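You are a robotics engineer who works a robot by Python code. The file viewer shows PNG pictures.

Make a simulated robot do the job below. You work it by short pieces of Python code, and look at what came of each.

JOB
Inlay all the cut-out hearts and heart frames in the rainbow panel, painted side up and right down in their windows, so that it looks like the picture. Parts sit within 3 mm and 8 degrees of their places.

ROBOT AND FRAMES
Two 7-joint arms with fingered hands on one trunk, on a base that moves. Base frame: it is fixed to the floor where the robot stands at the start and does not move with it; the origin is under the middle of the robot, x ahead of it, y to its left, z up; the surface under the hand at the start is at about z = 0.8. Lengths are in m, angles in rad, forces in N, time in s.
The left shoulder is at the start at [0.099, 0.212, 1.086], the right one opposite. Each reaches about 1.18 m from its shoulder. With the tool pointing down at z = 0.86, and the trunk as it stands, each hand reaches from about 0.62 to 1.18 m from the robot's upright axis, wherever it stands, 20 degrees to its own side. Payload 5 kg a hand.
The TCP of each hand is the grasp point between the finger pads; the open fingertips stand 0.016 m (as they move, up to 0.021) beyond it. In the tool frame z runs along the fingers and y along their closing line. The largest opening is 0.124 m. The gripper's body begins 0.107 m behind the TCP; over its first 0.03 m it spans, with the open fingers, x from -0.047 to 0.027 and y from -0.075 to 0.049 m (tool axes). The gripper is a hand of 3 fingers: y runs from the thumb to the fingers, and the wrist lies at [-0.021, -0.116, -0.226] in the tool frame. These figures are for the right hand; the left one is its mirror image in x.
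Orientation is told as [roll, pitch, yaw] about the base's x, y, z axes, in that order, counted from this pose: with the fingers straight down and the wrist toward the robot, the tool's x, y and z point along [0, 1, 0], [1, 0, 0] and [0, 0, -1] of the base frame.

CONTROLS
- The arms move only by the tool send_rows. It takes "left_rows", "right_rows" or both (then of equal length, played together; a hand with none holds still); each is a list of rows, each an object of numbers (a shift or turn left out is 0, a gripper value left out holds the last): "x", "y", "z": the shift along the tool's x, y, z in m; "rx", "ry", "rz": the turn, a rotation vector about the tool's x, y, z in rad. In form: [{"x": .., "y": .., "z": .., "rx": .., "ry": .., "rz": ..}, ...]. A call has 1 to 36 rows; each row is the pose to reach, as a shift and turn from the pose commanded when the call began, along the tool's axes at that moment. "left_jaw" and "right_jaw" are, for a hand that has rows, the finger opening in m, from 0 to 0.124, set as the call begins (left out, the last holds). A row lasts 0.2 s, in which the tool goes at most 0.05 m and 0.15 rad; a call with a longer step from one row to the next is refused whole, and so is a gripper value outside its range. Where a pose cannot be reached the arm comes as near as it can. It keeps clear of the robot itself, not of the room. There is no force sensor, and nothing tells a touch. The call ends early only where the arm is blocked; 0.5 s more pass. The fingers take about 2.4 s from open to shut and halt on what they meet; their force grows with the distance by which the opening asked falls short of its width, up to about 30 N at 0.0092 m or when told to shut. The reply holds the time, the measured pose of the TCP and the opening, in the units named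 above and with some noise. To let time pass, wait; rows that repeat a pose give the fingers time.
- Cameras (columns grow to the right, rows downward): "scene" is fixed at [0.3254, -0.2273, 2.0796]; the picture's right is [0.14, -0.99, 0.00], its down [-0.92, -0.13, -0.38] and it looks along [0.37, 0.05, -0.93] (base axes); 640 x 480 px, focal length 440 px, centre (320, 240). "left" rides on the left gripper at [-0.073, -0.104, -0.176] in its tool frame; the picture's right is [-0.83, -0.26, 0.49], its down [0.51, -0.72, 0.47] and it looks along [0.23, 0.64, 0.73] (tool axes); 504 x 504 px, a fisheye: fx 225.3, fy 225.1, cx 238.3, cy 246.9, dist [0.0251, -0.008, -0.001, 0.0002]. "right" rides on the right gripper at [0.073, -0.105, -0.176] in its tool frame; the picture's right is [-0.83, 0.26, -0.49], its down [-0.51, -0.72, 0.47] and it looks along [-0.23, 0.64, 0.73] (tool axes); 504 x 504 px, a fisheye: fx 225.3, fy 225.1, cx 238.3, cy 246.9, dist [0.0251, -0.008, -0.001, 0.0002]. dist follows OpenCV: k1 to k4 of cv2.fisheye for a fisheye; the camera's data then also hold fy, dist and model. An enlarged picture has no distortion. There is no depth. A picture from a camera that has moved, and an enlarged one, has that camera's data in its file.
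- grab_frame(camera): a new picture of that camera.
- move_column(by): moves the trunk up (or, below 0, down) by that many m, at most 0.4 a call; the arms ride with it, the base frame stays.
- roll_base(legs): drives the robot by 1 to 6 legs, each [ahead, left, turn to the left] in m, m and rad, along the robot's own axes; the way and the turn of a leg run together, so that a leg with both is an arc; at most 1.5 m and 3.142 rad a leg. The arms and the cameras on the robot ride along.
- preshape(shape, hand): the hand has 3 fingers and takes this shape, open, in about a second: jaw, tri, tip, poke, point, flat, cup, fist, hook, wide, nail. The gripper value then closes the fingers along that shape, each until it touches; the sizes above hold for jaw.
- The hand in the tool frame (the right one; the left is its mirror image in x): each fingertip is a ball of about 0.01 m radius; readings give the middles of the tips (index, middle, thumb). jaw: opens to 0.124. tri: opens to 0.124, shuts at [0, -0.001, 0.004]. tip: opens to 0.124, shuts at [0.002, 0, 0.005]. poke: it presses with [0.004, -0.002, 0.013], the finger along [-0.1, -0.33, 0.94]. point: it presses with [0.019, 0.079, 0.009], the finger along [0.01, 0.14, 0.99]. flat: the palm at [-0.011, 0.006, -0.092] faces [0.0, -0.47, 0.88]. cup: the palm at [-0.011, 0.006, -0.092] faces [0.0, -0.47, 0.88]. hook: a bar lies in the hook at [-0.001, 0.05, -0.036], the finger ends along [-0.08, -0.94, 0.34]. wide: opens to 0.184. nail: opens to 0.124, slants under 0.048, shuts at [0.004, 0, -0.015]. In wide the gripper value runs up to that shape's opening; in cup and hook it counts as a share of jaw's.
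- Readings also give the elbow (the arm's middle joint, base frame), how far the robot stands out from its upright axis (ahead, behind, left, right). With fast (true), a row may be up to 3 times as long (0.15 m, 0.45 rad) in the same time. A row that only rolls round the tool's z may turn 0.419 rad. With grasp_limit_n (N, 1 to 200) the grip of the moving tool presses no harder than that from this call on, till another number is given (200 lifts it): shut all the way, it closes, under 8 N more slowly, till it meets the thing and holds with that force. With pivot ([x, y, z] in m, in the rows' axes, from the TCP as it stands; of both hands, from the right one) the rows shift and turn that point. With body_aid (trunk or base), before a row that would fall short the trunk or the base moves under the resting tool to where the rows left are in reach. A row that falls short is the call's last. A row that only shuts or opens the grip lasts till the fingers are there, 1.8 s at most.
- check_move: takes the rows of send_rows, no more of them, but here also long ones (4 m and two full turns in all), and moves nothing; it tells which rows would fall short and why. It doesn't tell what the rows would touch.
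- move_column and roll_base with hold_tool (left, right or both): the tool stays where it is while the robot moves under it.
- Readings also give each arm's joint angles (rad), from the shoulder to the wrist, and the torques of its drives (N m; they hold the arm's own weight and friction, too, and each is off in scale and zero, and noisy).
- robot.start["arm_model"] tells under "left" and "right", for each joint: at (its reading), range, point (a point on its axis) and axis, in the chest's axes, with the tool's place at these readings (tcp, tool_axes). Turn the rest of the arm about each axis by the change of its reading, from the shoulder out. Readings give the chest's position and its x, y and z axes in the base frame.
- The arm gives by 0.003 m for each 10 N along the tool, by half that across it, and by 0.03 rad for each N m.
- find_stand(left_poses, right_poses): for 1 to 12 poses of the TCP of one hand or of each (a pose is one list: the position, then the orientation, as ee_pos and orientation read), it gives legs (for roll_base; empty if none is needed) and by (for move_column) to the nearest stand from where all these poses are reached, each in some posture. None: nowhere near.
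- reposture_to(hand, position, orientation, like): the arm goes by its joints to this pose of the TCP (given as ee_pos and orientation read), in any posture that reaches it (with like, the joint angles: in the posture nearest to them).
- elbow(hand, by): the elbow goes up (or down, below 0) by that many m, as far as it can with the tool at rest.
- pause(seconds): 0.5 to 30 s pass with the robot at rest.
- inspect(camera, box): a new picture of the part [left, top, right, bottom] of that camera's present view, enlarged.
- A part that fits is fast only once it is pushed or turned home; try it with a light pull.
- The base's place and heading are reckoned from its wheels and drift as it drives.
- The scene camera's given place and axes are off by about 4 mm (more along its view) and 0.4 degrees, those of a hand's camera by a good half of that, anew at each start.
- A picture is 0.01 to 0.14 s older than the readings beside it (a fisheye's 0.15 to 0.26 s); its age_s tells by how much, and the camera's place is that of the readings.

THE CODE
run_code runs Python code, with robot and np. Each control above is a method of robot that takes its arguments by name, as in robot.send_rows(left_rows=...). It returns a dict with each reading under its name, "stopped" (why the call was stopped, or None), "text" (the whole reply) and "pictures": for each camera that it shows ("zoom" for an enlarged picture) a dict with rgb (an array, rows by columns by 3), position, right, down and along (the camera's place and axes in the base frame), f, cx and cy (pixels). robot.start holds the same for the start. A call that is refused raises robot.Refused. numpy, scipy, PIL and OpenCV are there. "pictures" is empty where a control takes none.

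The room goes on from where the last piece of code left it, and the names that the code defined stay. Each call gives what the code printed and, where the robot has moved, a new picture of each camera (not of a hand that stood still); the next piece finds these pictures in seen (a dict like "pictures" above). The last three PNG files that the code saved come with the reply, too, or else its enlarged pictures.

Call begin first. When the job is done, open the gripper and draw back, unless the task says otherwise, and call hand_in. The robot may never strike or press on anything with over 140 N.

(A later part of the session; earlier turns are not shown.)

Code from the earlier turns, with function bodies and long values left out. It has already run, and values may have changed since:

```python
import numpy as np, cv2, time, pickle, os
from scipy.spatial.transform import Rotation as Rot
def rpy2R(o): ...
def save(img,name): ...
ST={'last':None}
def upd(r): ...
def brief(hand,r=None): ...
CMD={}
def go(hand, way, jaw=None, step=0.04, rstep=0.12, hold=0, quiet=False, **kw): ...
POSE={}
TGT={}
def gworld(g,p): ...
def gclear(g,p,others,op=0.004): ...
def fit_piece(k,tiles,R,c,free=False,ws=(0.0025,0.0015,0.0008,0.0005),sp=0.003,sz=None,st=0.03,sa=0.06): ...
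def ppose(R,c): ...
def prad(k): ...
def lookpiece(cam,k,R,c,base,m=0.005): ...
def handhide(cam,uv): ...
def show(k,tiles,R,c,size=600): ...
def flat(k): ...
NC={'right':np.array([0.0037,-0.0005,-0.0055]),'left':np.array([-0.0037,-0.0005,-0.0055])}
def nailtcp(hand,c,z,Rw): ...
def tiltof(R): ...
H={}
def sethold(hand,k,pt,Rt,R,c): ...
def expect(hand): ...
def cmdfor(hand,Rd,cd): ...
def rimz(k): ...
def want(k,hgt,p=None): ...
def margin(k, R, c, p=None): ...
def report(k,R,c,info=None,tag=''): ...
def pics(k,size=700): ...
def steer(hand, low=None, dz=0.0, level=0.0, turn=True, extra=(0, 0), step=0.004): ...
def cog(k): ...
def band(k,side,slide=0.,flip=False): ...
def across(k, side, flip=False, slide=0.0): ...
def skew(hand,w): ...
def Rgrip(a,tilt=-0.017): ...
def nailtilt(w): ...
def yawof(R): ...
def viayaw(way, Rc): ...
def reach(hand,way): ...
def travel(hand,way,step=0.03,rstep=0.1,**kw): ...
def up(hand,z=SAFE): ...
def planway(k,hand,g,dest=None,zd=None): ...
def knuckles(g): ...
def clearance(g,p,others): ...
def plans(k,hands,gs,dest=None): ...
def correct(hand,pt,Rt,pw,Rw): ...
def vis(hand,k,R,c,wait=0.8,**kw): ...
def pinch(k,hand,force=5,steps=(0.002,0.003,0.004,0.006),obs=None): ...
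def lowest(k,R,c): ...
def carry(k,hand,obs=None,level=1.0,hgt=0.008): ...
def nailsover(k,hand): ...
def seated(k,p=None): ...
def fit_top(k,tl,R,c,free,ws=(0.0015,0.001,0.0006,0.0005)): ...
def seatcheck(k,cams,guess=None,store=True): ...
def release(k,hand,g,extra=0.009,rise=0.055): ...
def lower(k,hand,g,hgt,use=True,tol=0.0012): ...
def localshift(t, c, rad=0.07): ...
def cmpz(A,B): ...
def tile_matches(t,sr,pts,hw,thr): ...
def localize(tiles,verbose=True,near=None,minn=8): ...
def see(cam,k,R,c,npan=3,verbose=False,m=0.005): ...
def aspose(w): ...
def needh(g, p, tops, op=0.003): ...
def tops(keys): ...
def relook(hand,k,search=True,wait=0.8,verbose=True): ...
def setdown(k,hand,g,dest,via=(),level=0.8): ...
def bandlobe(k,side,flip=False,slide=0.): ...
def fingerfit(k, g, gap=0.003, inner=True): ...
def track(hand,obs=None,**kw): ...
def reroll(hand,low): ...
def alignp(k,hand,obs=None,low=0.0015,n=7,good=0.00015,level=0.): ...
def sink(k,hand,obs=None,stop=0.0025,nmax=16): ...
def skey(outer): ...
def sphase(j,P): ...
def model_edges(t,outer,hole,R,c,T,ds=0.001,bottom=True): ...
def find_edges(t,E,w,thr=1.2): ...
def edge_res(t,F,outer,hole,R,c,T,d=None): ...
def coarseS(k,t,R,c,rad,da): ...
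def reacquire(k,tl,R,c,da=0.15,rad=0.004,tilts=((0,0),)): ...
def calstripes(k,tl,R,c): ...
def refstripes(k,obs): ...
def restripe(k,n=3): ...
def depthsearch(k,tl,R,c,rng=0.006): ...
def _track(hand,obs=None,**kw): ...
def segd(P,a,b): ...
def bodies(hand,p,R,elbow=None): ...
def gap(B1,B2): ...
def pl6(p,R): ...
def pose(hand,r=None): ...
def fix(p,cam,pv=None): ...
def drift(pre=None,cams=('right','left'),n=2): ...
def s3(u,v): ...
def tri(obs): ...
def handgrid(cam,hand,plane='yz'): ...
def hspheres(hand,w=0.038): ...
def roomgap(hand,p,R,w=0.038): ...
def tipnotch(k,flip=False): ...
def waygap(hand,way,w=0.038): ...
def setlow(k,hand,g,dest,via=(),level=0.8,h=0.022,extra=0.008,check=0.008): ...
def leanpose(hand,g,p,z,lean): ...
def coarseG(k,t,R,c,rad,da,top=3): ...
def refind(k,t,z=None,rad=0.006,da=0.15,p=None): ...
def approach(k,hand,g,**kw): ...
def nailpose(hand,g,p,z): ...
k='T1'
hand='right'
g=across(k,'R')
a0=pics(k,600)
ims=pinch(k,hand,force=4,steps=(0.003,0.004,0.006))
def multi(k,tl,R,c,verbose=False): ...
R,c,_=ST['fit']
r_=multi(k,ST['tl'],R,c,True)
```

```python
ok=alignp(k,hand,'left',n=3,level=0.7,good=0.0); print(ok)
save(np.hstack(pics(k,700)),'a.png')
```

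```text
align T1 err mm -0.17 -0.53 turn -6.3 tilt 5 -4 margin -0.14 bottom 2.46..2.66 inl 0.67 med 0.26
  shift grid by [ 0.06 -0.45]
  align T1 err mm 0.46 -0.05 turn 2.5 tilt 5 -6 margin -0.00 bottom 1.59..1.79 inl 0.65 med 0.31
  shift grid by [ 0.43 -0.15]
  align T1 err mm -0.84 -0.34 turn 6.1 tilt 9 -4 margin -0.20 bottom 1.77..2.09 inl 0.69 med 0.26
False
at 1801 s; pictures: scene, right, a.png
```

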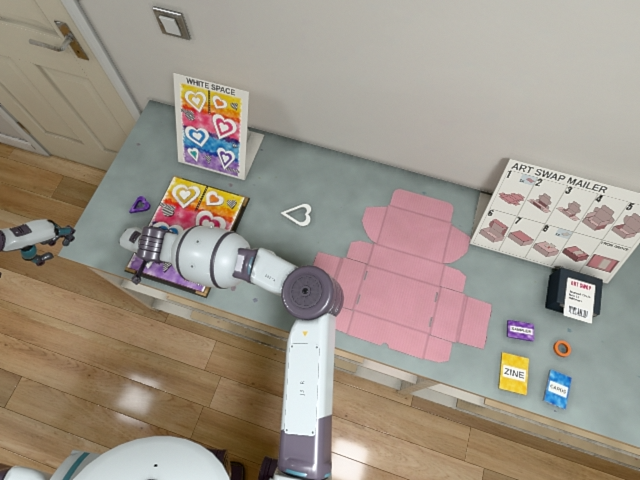

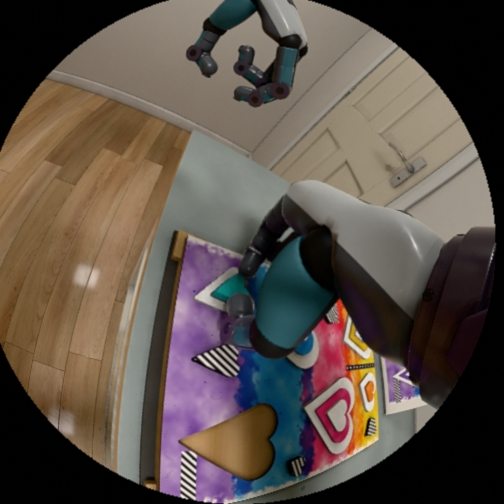

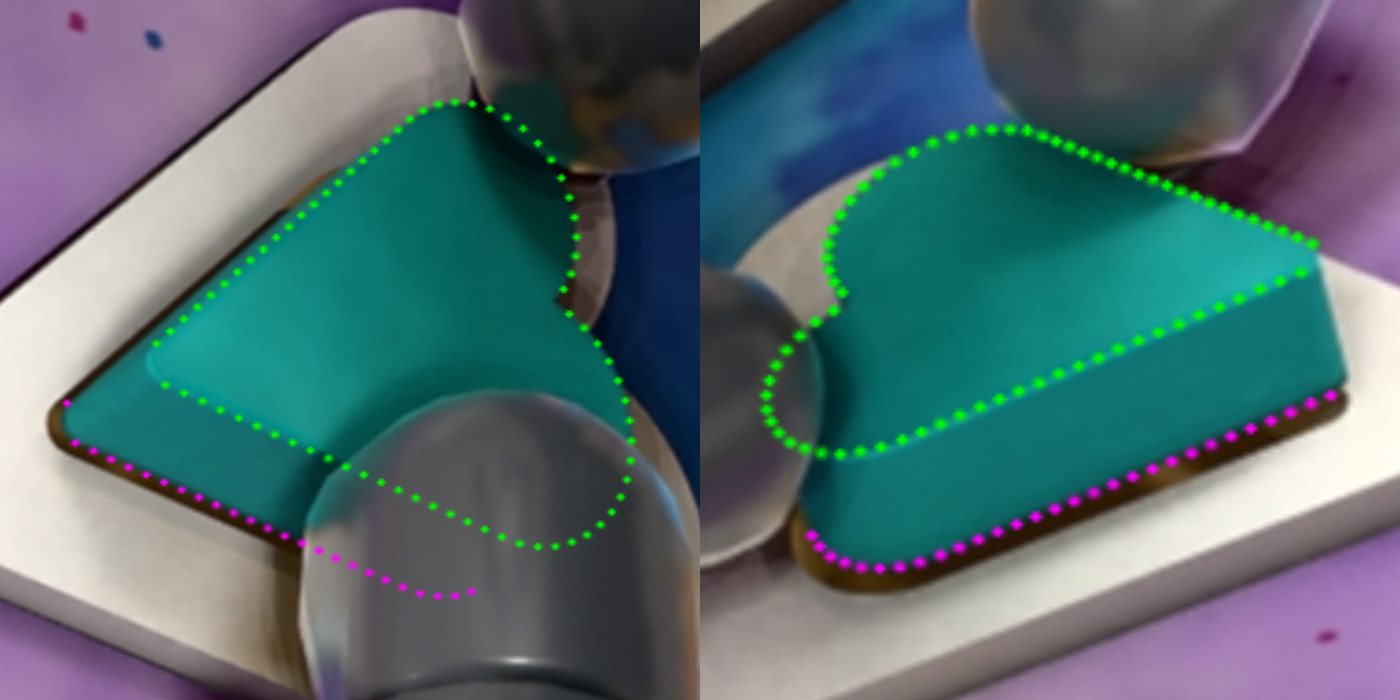

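```python
ent=sink(k,hand,'left',stop=0.003); print(ent)
save(np.hstack(pics(k,700)),'a.png')
```

```text
down  nails 7.5 push 0.0 T1 err mm -0.77 -0.25 turn 3.3 tilt 7 -7 margin -0.06 bottom -0.33..-0.05 inl 0.68 med 0.26
  down  nails 6.5 push -0.0 T1 err mm -0.85 -0.27 turn 0.5 tilt 13 -3 margin -0.07 bottom -1.28..-0.85 inl 0.51 med 0.44
  down  nails 4.7 push 0.2 T1 err mm -1.01 -0.43 turn 2.5 tilt 94 14 margin -0.26 bottom -4.23..-1.21 inl 0.46 med 0.39
  down  nails 3.8 push 0.3 T1 err mm -1.08 -0.24 turn 3.1 tilt 131 -4 margin -0.11 bottom -5.55..-1.26 inl 0.52 med 0.42
  down  nails 2.2 push -0.3 T1 err mm -1.22 -0.15 turn 4.0 tilt 193 -19 margin -0.20 bottom -7.73..-1.37 inl 0.52 med 0.49
True
at 1808 s; pictures: scene, right, a.png
```

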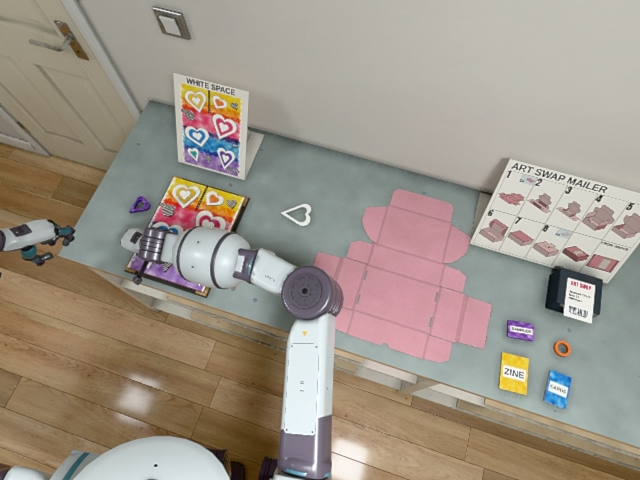

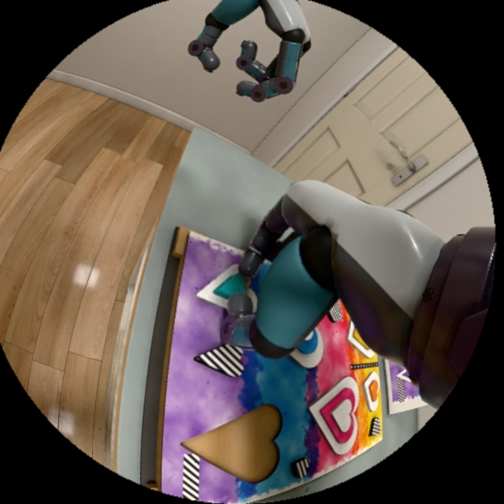

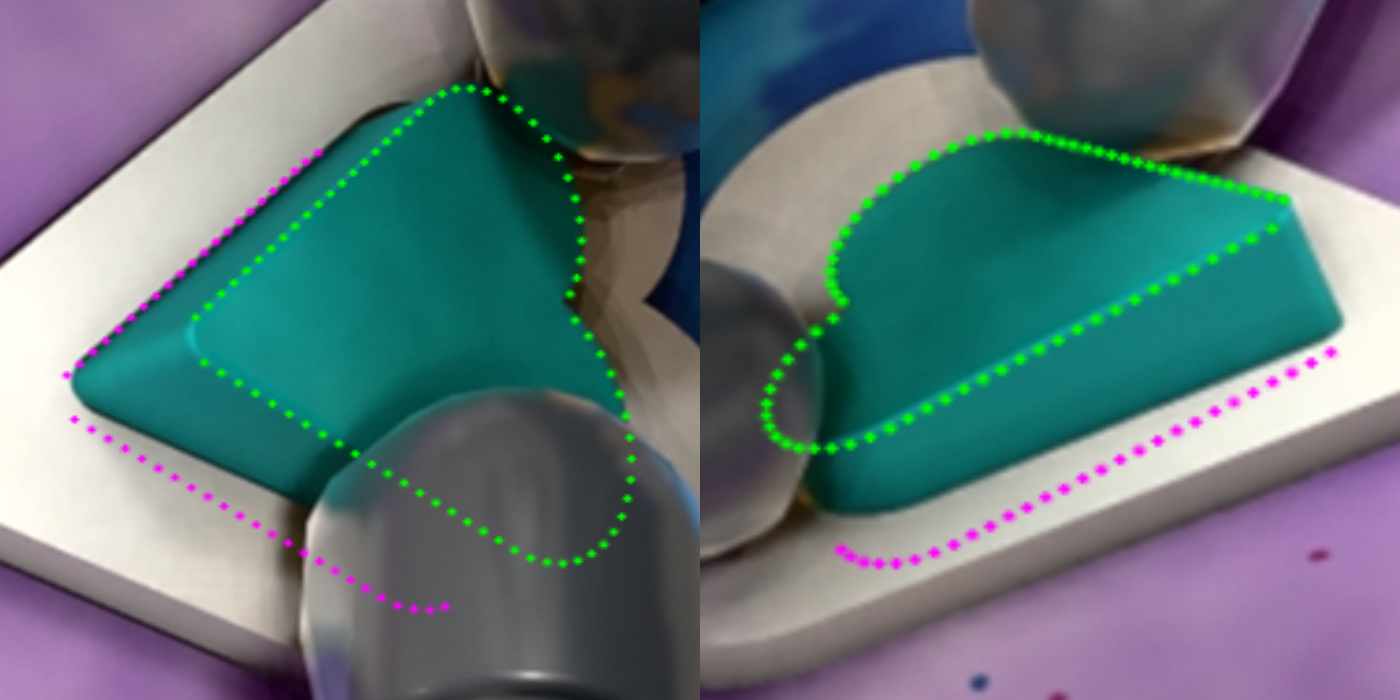

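```python
Rg,cg=ST['fit'][:2]
release(k,hand,g,extra=0.003)
travel('right',[(np.array([0.70,0.16,0.90]),rpy2R([0,0,0.6]))]); upd(robot.pause(seconds=1.0))
print(seatcheck(k,['right','left','scene'])); save(np.hstack(pics(k,600)),'a.png')
```

```text
seat T1 err mm -0.21 0.05 turn 6.2 tilt -5 -1 margin 0.23 bottom -8.14..-7.97 inl 0.96 med 0.21
  over the floor -0.26..-0.07 mm ['right', 'left', 'scene']
True
at 1816 s; pictures: scene, right, a.png
```

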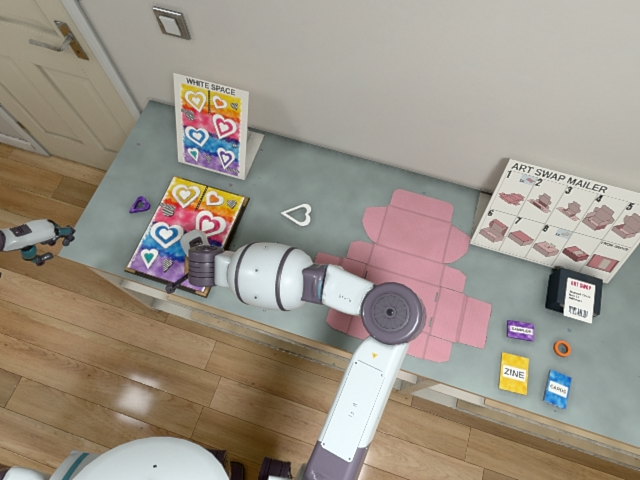

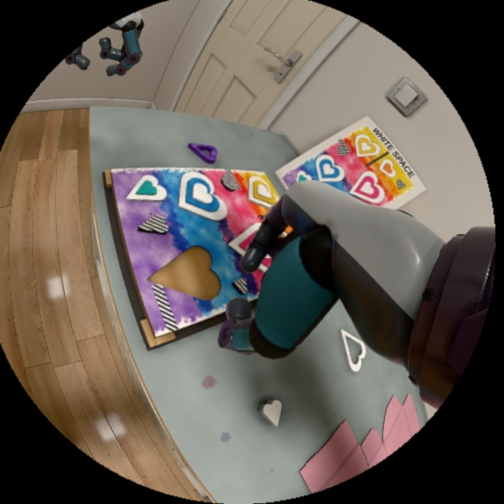

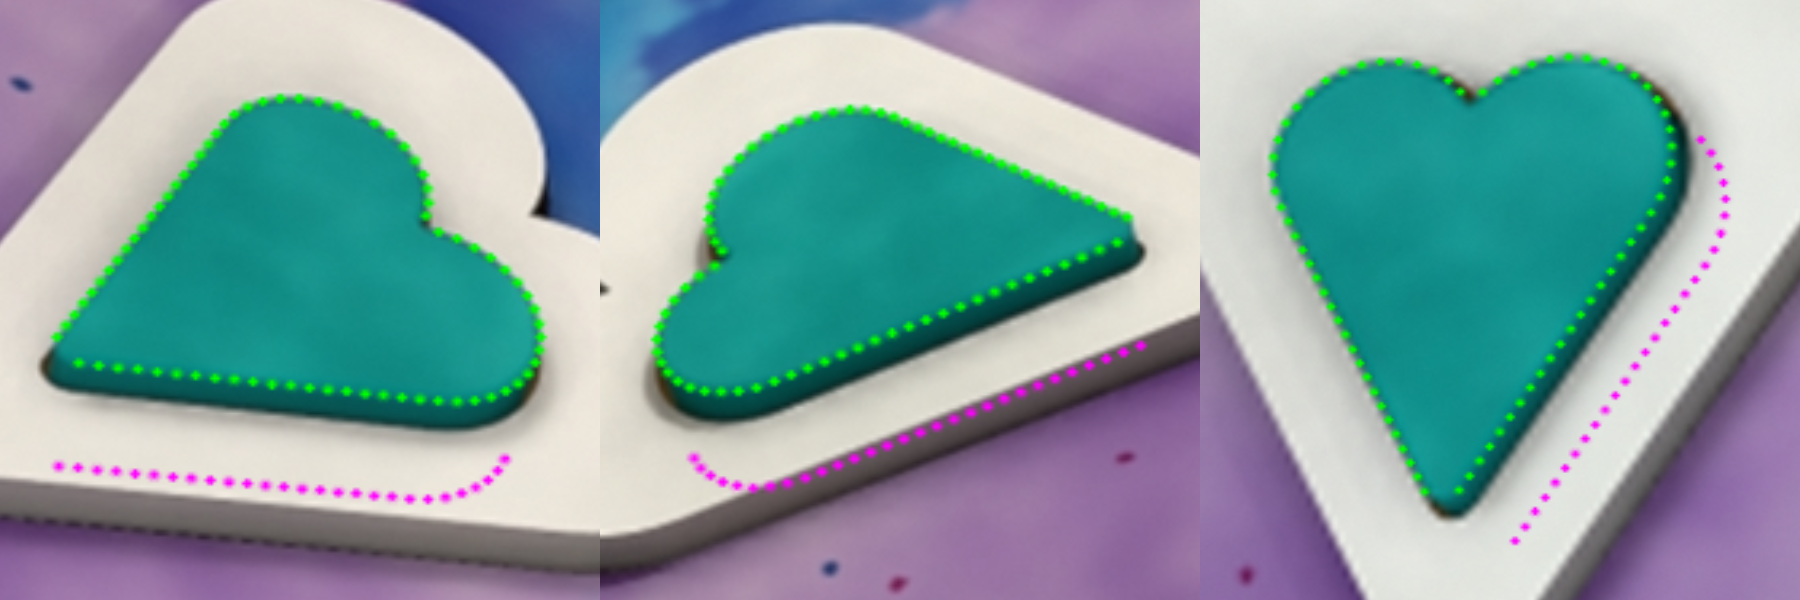

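```python
seatcheck('T0',['right','left','scene'],guess=seated('T0',POSE['T0']),store=False)
k='V0';hand='right';g=band(k,'R',slide=-0.001); ST['goodinl']={}; ST['locked']=None; print(g['c'],cog(k))
info=approach(k,hand,g,extra=0.010)
lower(k,hand,g,0.0022,tol=0.0011)
a0=pics(k,600)
ims=pinch(k,hand,force=5,steps=(0.003,0.004,0.005))
save(np.hstack(a0+ims),'a.png')
```

```text
seat T0 err mm -0.48 -0.02 turn 7.8 tilt 0 1 margin 0.03 bottom -3.93..-3.91 inl 0.86 med 0.10
  over the floor 0.07..0.09 mm ['right', 'left', 'scene']
[-0.0044 -0.0244] [ 0.0102 -0.0019]
  height fix 0.40
  seen V0 [ 0.9273 -0.069  -1.4923] moved [-0.7447  0.1018  0.282 ] inl 0.63 med 0.08 loc None
  at 14.9 nails off [-0.7528 -1.1226  0.6641] part moved [ 0.9765  0.0778 -2.2184] inl 0.68 grip 0.0187
  at 14.9 nails off [0.0158 0.109  0.0652] part moved [ 1.2038 -0.429  -1.44  ] inl 0.66 grip 0.0187
  at 2.2 nails off [1.0083 0.2739 0.2333] part moved [ 0.4799 -0.6689 -0.7081] inl 0.62 grip 0.0187
  height fix -0.15
  seen V0 [ 0.9267 -0.0689 -1.4977] moved [-0.6501  0.1158 -5.4054] inl 0.55 med 0.08 loc None
  grip 0.0012 [[0.0065, 0.0077, -0.0143], [-0.0118, -0.0029, -0.0687], [0.0027, -0.0137, -0.0172]]
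  lift: nails 4.0 bottom -1.1..1.7 tilt(tool x,y) [0.033 0.06 ] in hand [14.2 19.7 -8.5] inl 0.55 grip 0.0011
  lift: nails 8.1 bottom 1.1..7.1 tilt(tool x,y) [0.07  0.057] in hand [14.4 19.5 -8. ] inl 0.58 grip 0.0011
  lift: nails 11.8 bottom 4.6..10.8 tilt(tool x,y) [0.072 0.057] in hand [14.5 19.6 -7.9] inl 0.58 grip 0.0011
at 1833 s; pictures: scene, right, a.png
```

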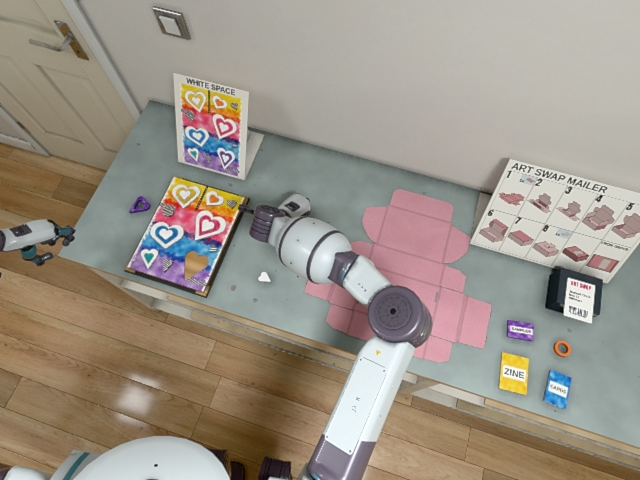

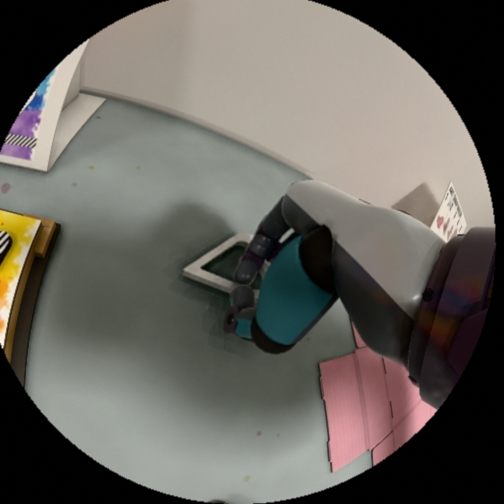

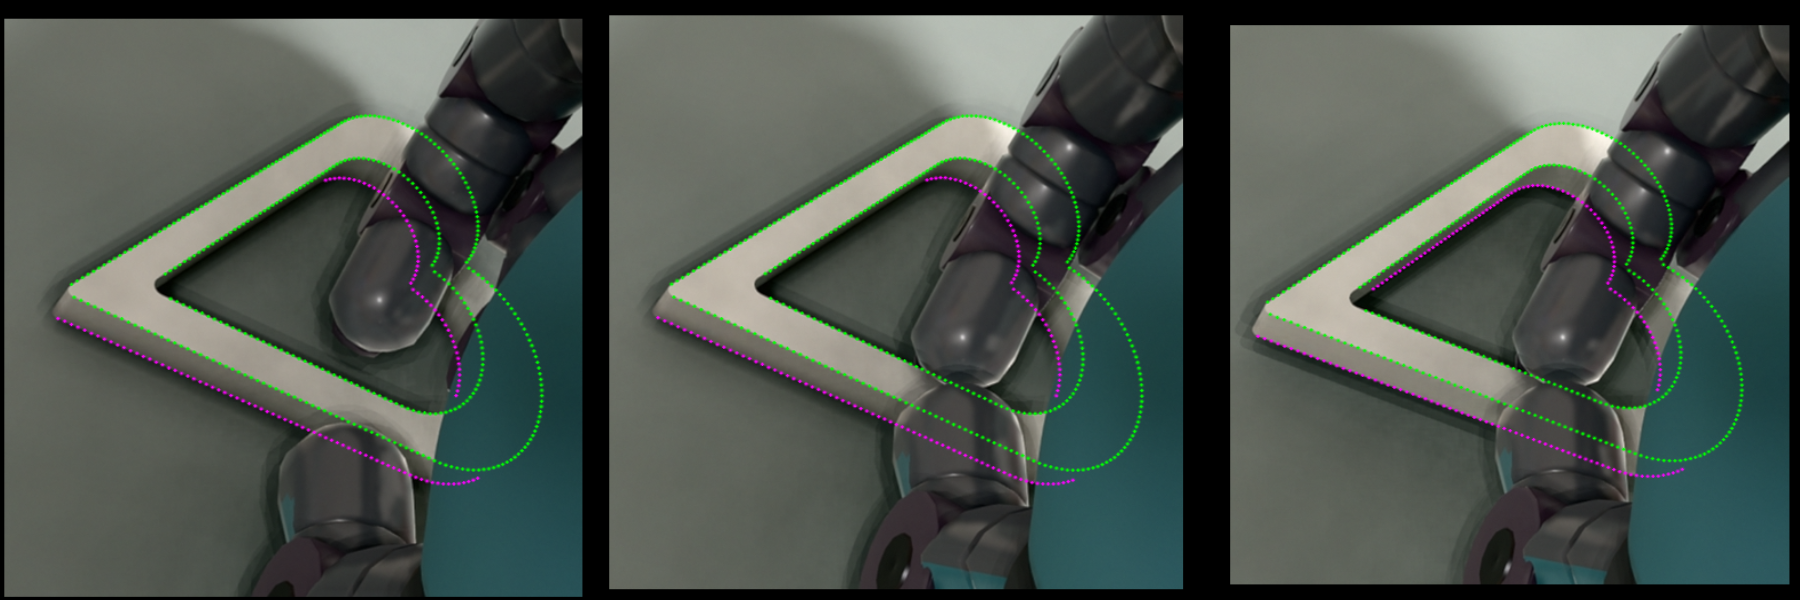

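```python
travel('left',[(np.array([0.74,0.47,0.91]),rpy2R([0,0,-0.7]))])
pc,Rc=CMD[hand]; go(hand,[(pc+[0,0,0.015],Rc)],step=0.005,quiet=True)
carry(k,hand,obs='left',level=0.9,hgt=0.012)
save(np.hstack(pics(k,700)),'a.png'); brief('right')
```

```text
depth search: inl 0.25 -> 0.26, moved [-0.3052 -0.0656 -0.0354]
  reacquired: inl 0.26 -> 0.26
  over V0 err mm 0.51 -3.75 turn 15.5 tilt -61 44 margin -3.05 bottom 9.08..16.29 inl 0.26 med 0.52
right t 1842.4 pos [0.6996, 0.187, 0.8321] ori [0.059, -0.056, 0.674] grip 0.0 q [2.412, 0.328, -1.918, 1.887, -2.108, 0.81, -1.943] stopped None
at 1842 s; pictures: scene, right, left, a.png
```

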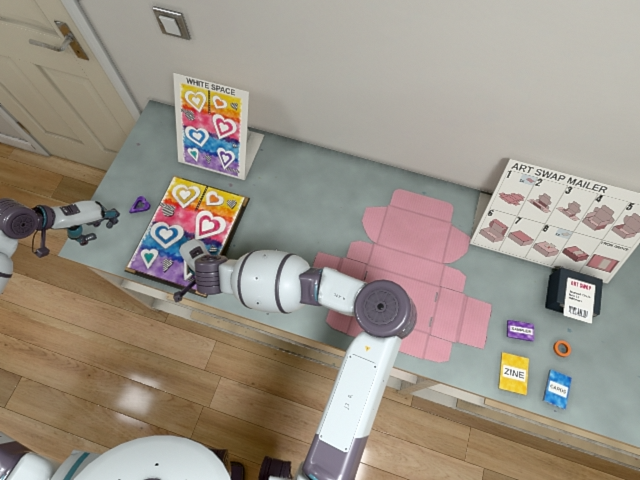

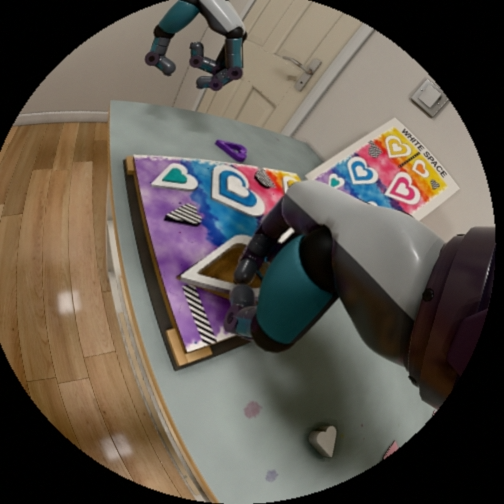

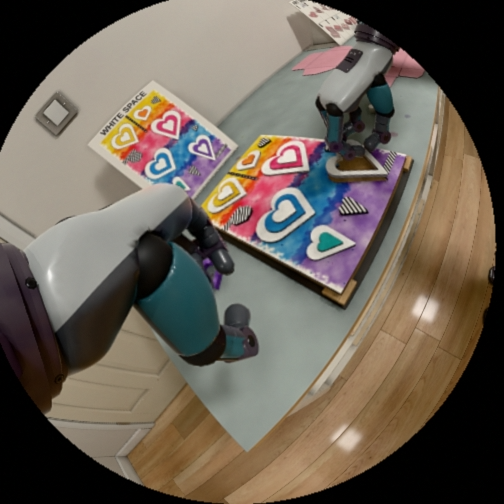

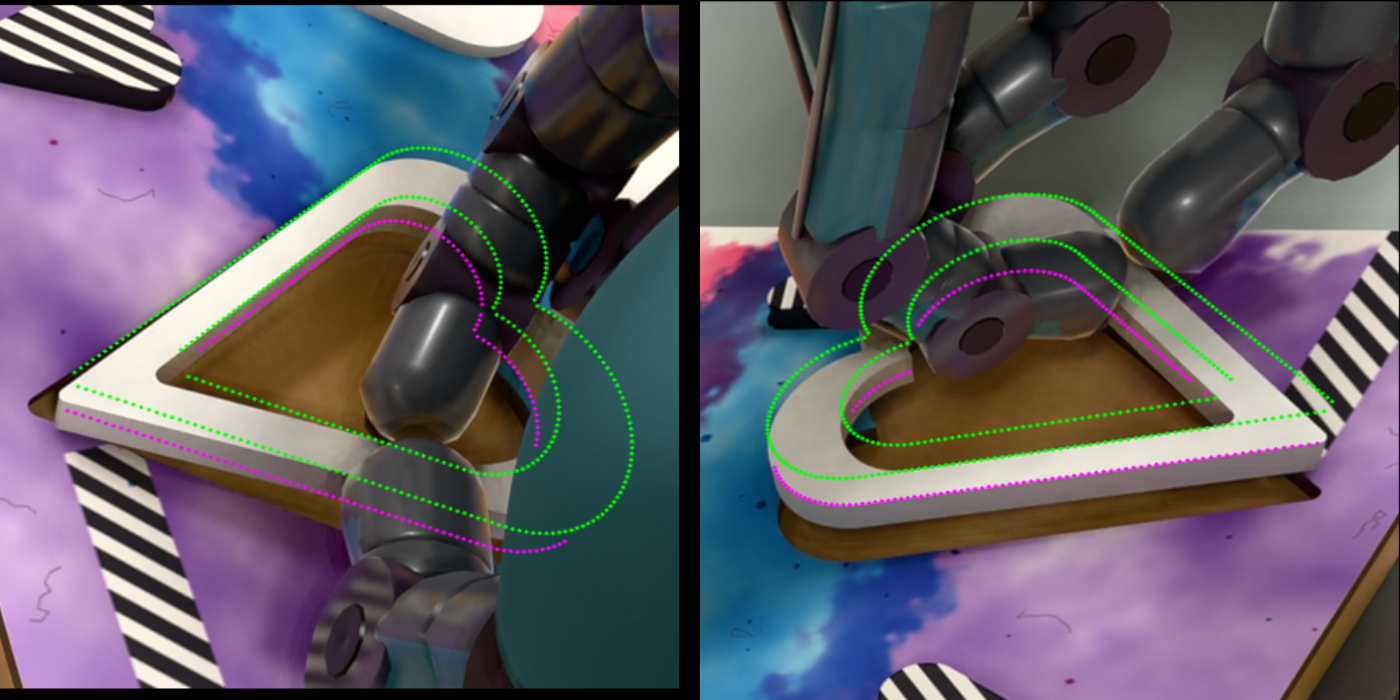

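```python
def bigfit(k,hand,tl,R,c,rng=(-0.04,0,0.04,0.08,0.12,0.16,0.2)):
    pt,Rt=ST['pt']; piv=pt+Rt@(NC[hand]+[0,0,-0.001]); res=[]
    for a in rng:
        for b_ in rng:
            D=Rot.from_rotvec(Rt@[b_,-a,0]).as_matrix()
            r_=fit_piece(k,tl,D@R,piv+D@(c-piv),free=True,st=0.08,sz=0.002,ws=(0.0015,0.0008,0.0005)); res.append((r_[2]['inl'],a,b_,r_))
    res.sort(key=lambda x:-x[0]); print([(round(r[0],2),r[1],r[2]) for r in res[:6]])
    r_=res[0][3]; return fit_piece(k,tl,r_[0],r_[1],free=True,st=0.08,ws=(0.0008,0.0005))
pt,Rt=ST['pt']; R0h=Rot.from_rotvec([0,0,0]).as_matrix()
R,c,_=ST['fit']
r_=bigfit(k,hand,ST['tl'],R,c,rng=(-0.12,-0.08,-0.04,0,0.04,0.08,0.12)); ST['fit']=r_; sethold(hand,k,pt,Rt,*r_[:2]); report(k,*r_,'best'); print((Rt.T@r_[0][:,2])[:2],H[hand]['c']*1000,nailsover(k,hand))
save(np.hstack(pics(k,900)),'a.png')
```

```text
[(np.float64(0.37), 0.08, 0.08), (np.float64(0.35), 0.08, 0.04), (np.float64(0.34), 0.12, 0.04), (np.float64(0.32), 0.04, 0.12), (np.float64(0.32), 0.08, 0.12), (np.float64(0.31), 0.04, 0.04)]
best V0 err mm 0.16 -3.57 turn 35.3 tilt -86 157 margin -3.24 bottom 4.09..19.26 inl 0.37 med 0.17
[0.2341 0.084 ] [15.1871 19.0028 -4.3292] 0.017504673040541152
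at 1842 s; pictures: a.png
```

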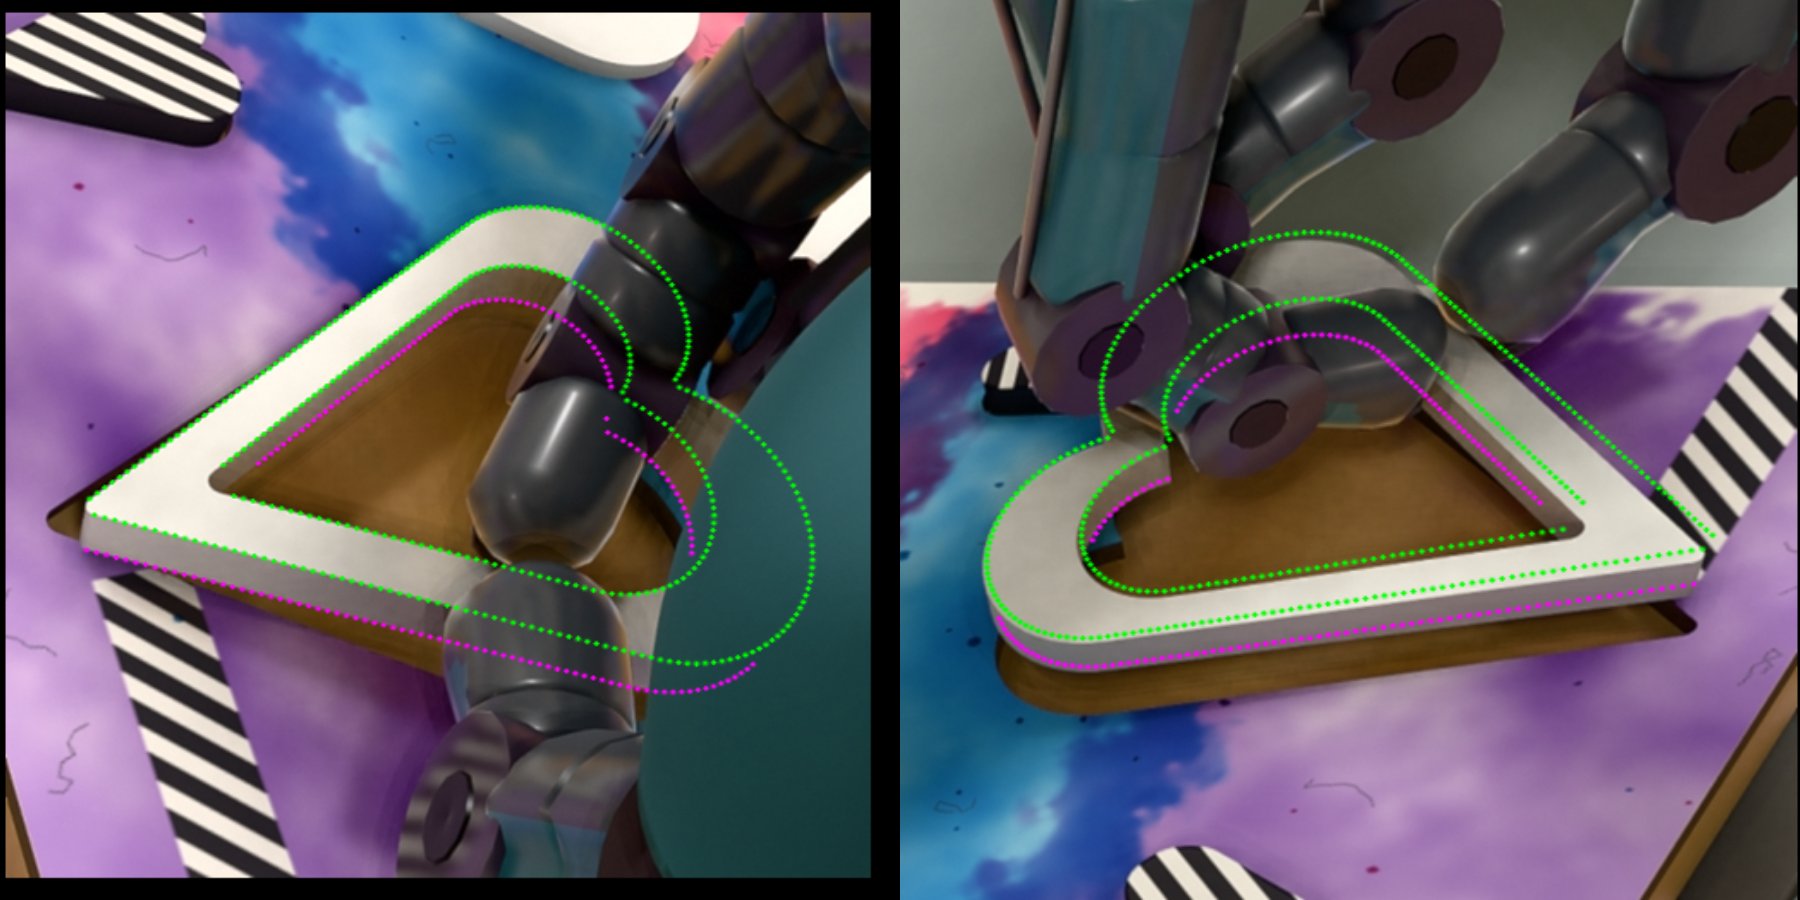

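```python
R,c,_=ST['fit']; tl=ST['tl']; d=c-tl[0]['position']; d/=np.linalg.norm(d); res=[]
for s in np.arange(-0.001,0.0061,0.001):
    for a in (-0.03,0,0.03):
        D=Rot.from_rotvec(Rt@[0,-a,0]).as_matrix()
        r_=fit_piece(k,tl,D@R,c+s*d,free=True,st=0.08,sz=0.002,ws=(0.0012,0.0008,0.0005)); res.append((r_[2]['inl'],s,a,r_))
res.sort(key=lambda x:-x[0]); print([(round(r[0],2),r[1],r[2]) for r in res[:6]])
r_=fit_piece(k,tl,*res[0][3][:2],free=True,st=0.08,ws=(0.0008,0.0005)); ST['fit']=r_; sethold(hand,k,pt,Rt,*r_[:2]); report(k,*r_,'best'); print((Rt.T@r_[0][:,2])[:2],H[hand]['c']*1000,nailsover(k,hand))
save(np.hstack(pics(k,900)),'a.png')
```

```text
[(np.float64(0.69), np.float64(0.002), -0.03), (np.float64(0.69), np.float64(0.003), 0), (np.float64(0.69), np.float64(0.0), 0.03), (np.float64(0.69), np.float64(0.001), -0.03), (np.float64(0.69), np.float64(0.001), 0), (np.float64(0.69), np.float64(0.001), 0.03)]
best V0 err mm 0.96 -3.11 turn 31.2 tilt -98 156 margin -2.13 bottom 2.27..18.39 inl 0.69 med 0.09
[0.2413 0.0741] [15.0236 19.7719 -3.085 ] 0.017504673040541152
at 1842 s; pictures: a.png
```

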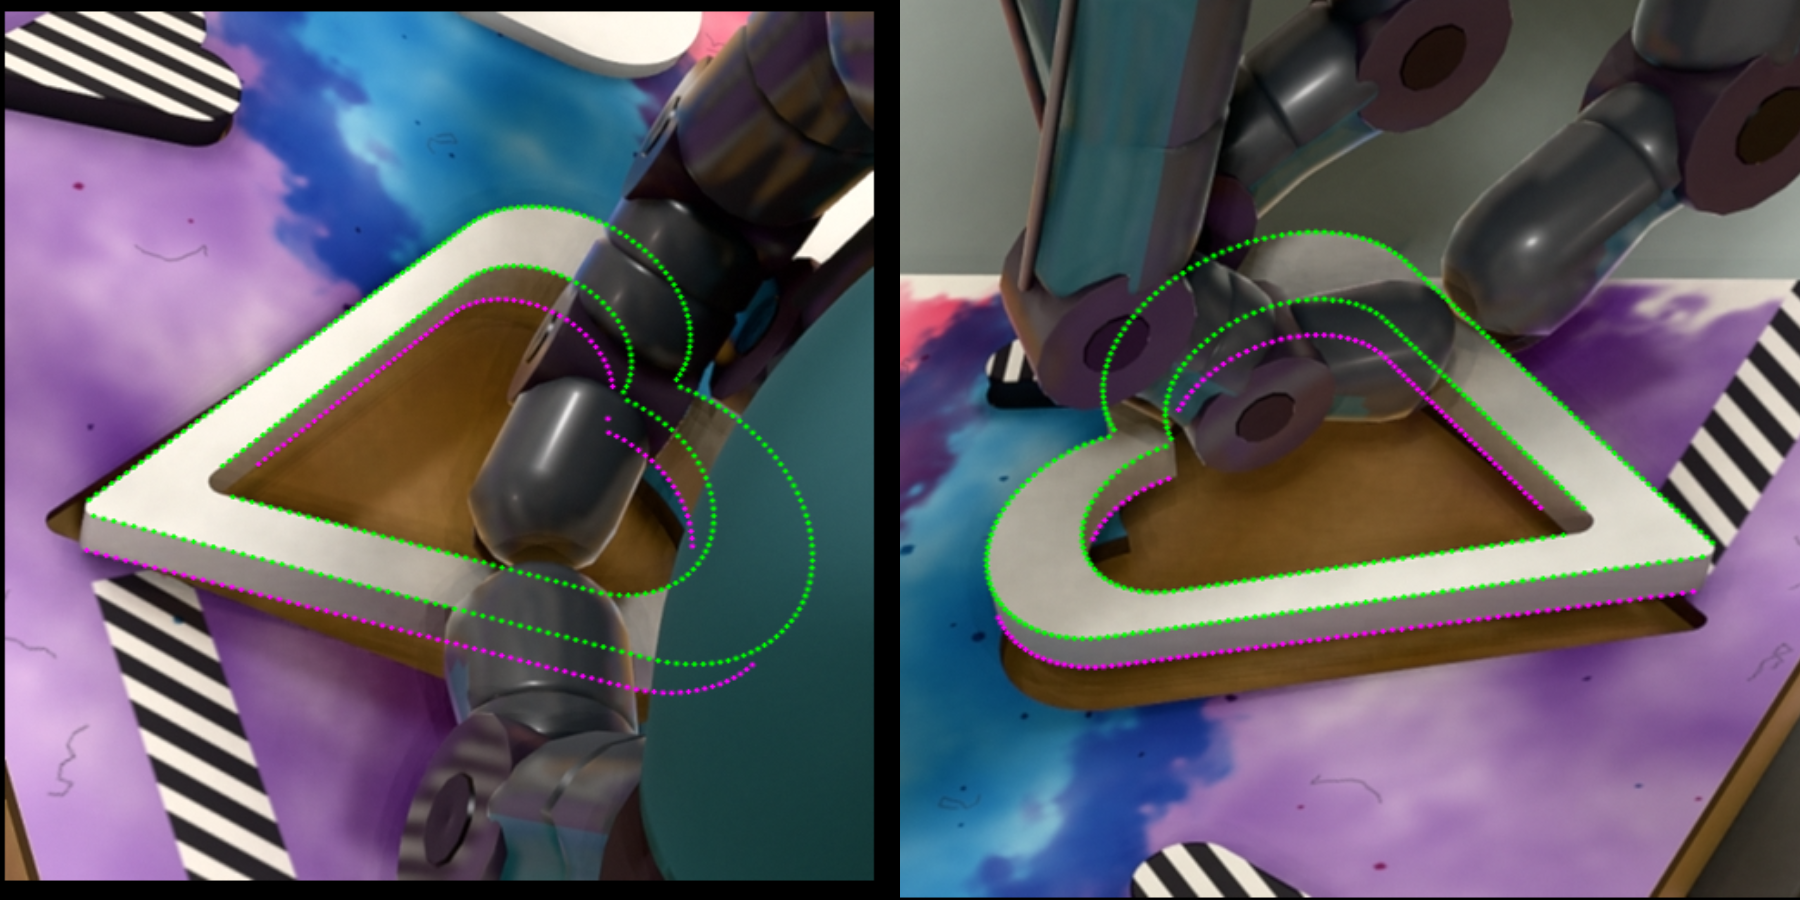

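```python
ST['goodinl']={(k,'left'):0.66}
steer(hand,low=0.004,level=0.65,step=0.002)
R,c,info=track(hand,'left',wait=1.0); report(k,R,c,info,'  level'); print((ST['pt'][1].T@R[:,2])[:2],nailsover(k,hand))
save(np.hstack(pics(k,900)),'a.png')
```

```text
level V0 err mm 0.04 0.27 turn -1.2 tilt -35 59 margin 0.19 bottom 4.29..10.27 inl 0.68 med 0.12
[0.2427 0.076 ] 0.013554238277485697
at 1844 s; pictures: scene, right, a.png
```

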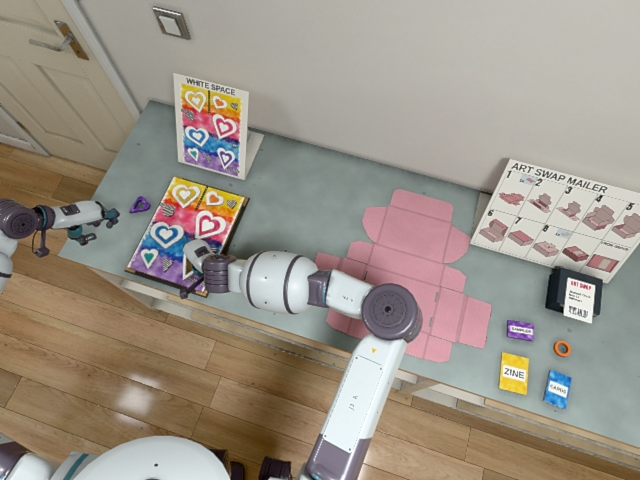

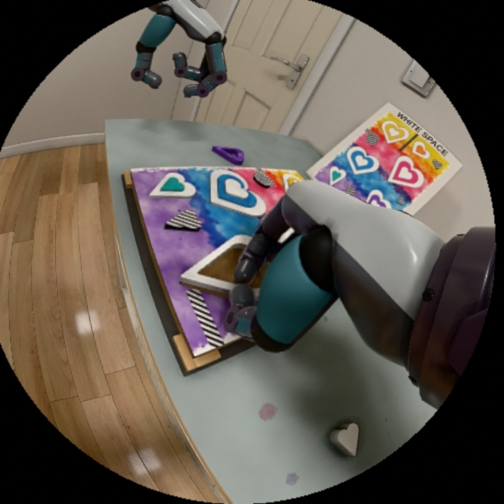

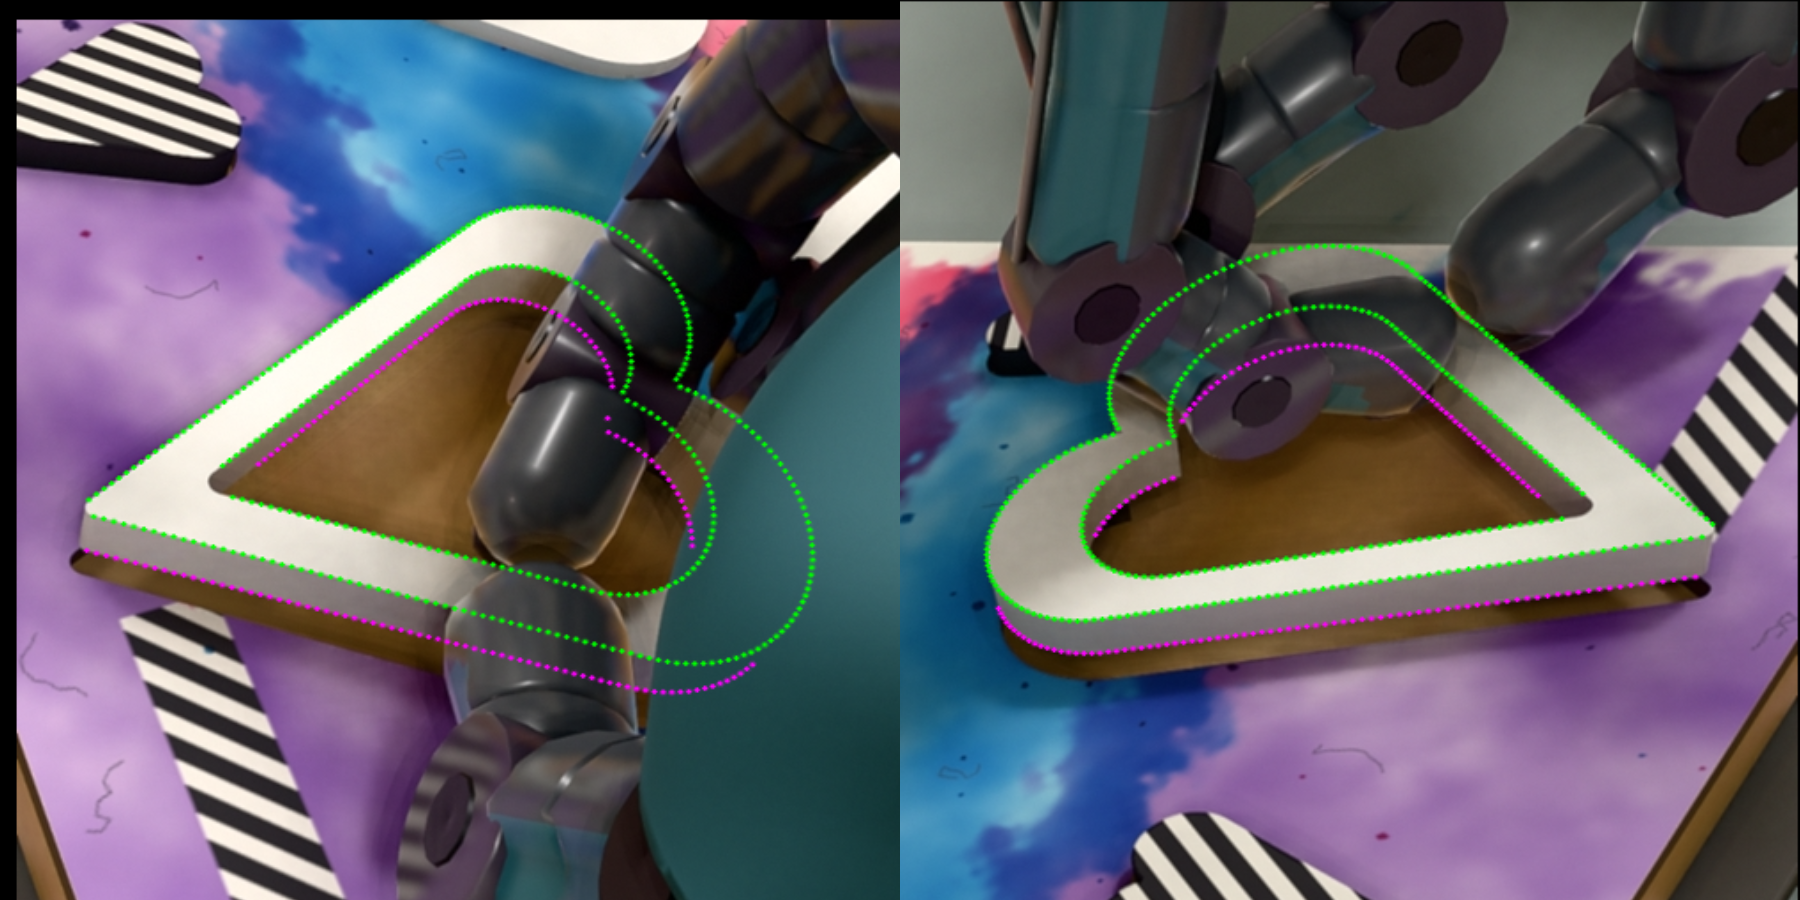

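```python
pre0=(CMD[hand][0]-ST['pt'][0])[2]
for i in range(5):
    steer(hand,dz=-0.002,turn=False,step=0.002)
    R,c,info=track(hand,'left',wait=0.8,st=0.06,ws=(0.002,0.0012,0.0007,0.0005)); report(k,R,c,info,'  nails %.1f push %.1f'%(nailsover(k,hand)*1000,(pre0-(CMD[hand][0]-ST['pt'][0])[2])*1000))
    if margin(k,R,c)[2]<0.0015 or nailsover(k,hand)<0.004: break
save(np.hstack(pics(k,900)),'a.png')
```

```text
nails 11.2 push -0.4 V0 err mm -1.05 0.06 turn -1.5 tilt -35 58 margin -0.28 bottom 2.19..8.12 inl 0.68 med 0.10
  nails 9.9 push 0.3 V0 err mm -0.14 0.70 turn -1.5 tilt -35 58 margin -0.28 bottom 0.72..6.63 inl 0.69 med 0.09
  reacquired: inl 0.32 -> 0.67
  nails 7.1 push -0.4 V0 err mm 0.22 -0.47 turn -24.6 tilt -86 7 margin -0.71 bottom -1.95..6.45 inl 0.67 med 0.12
  nails 5.0 push -0.5 V0 err mm 0.17 -0.47 turn -23.4 tilt -78 -1 margin -0.68 bottom -3.29..4.24 inl 0.65 med 0.13
  nails 3.0 push -0.6 V0 err mm -0.05 0.12 turn -8.4 tilt -49 -3 margin -0.01 bottom -3.98..0.76 inl 0.63 med 0.09
at 1852 s; pictures: scene, right, a.png
```

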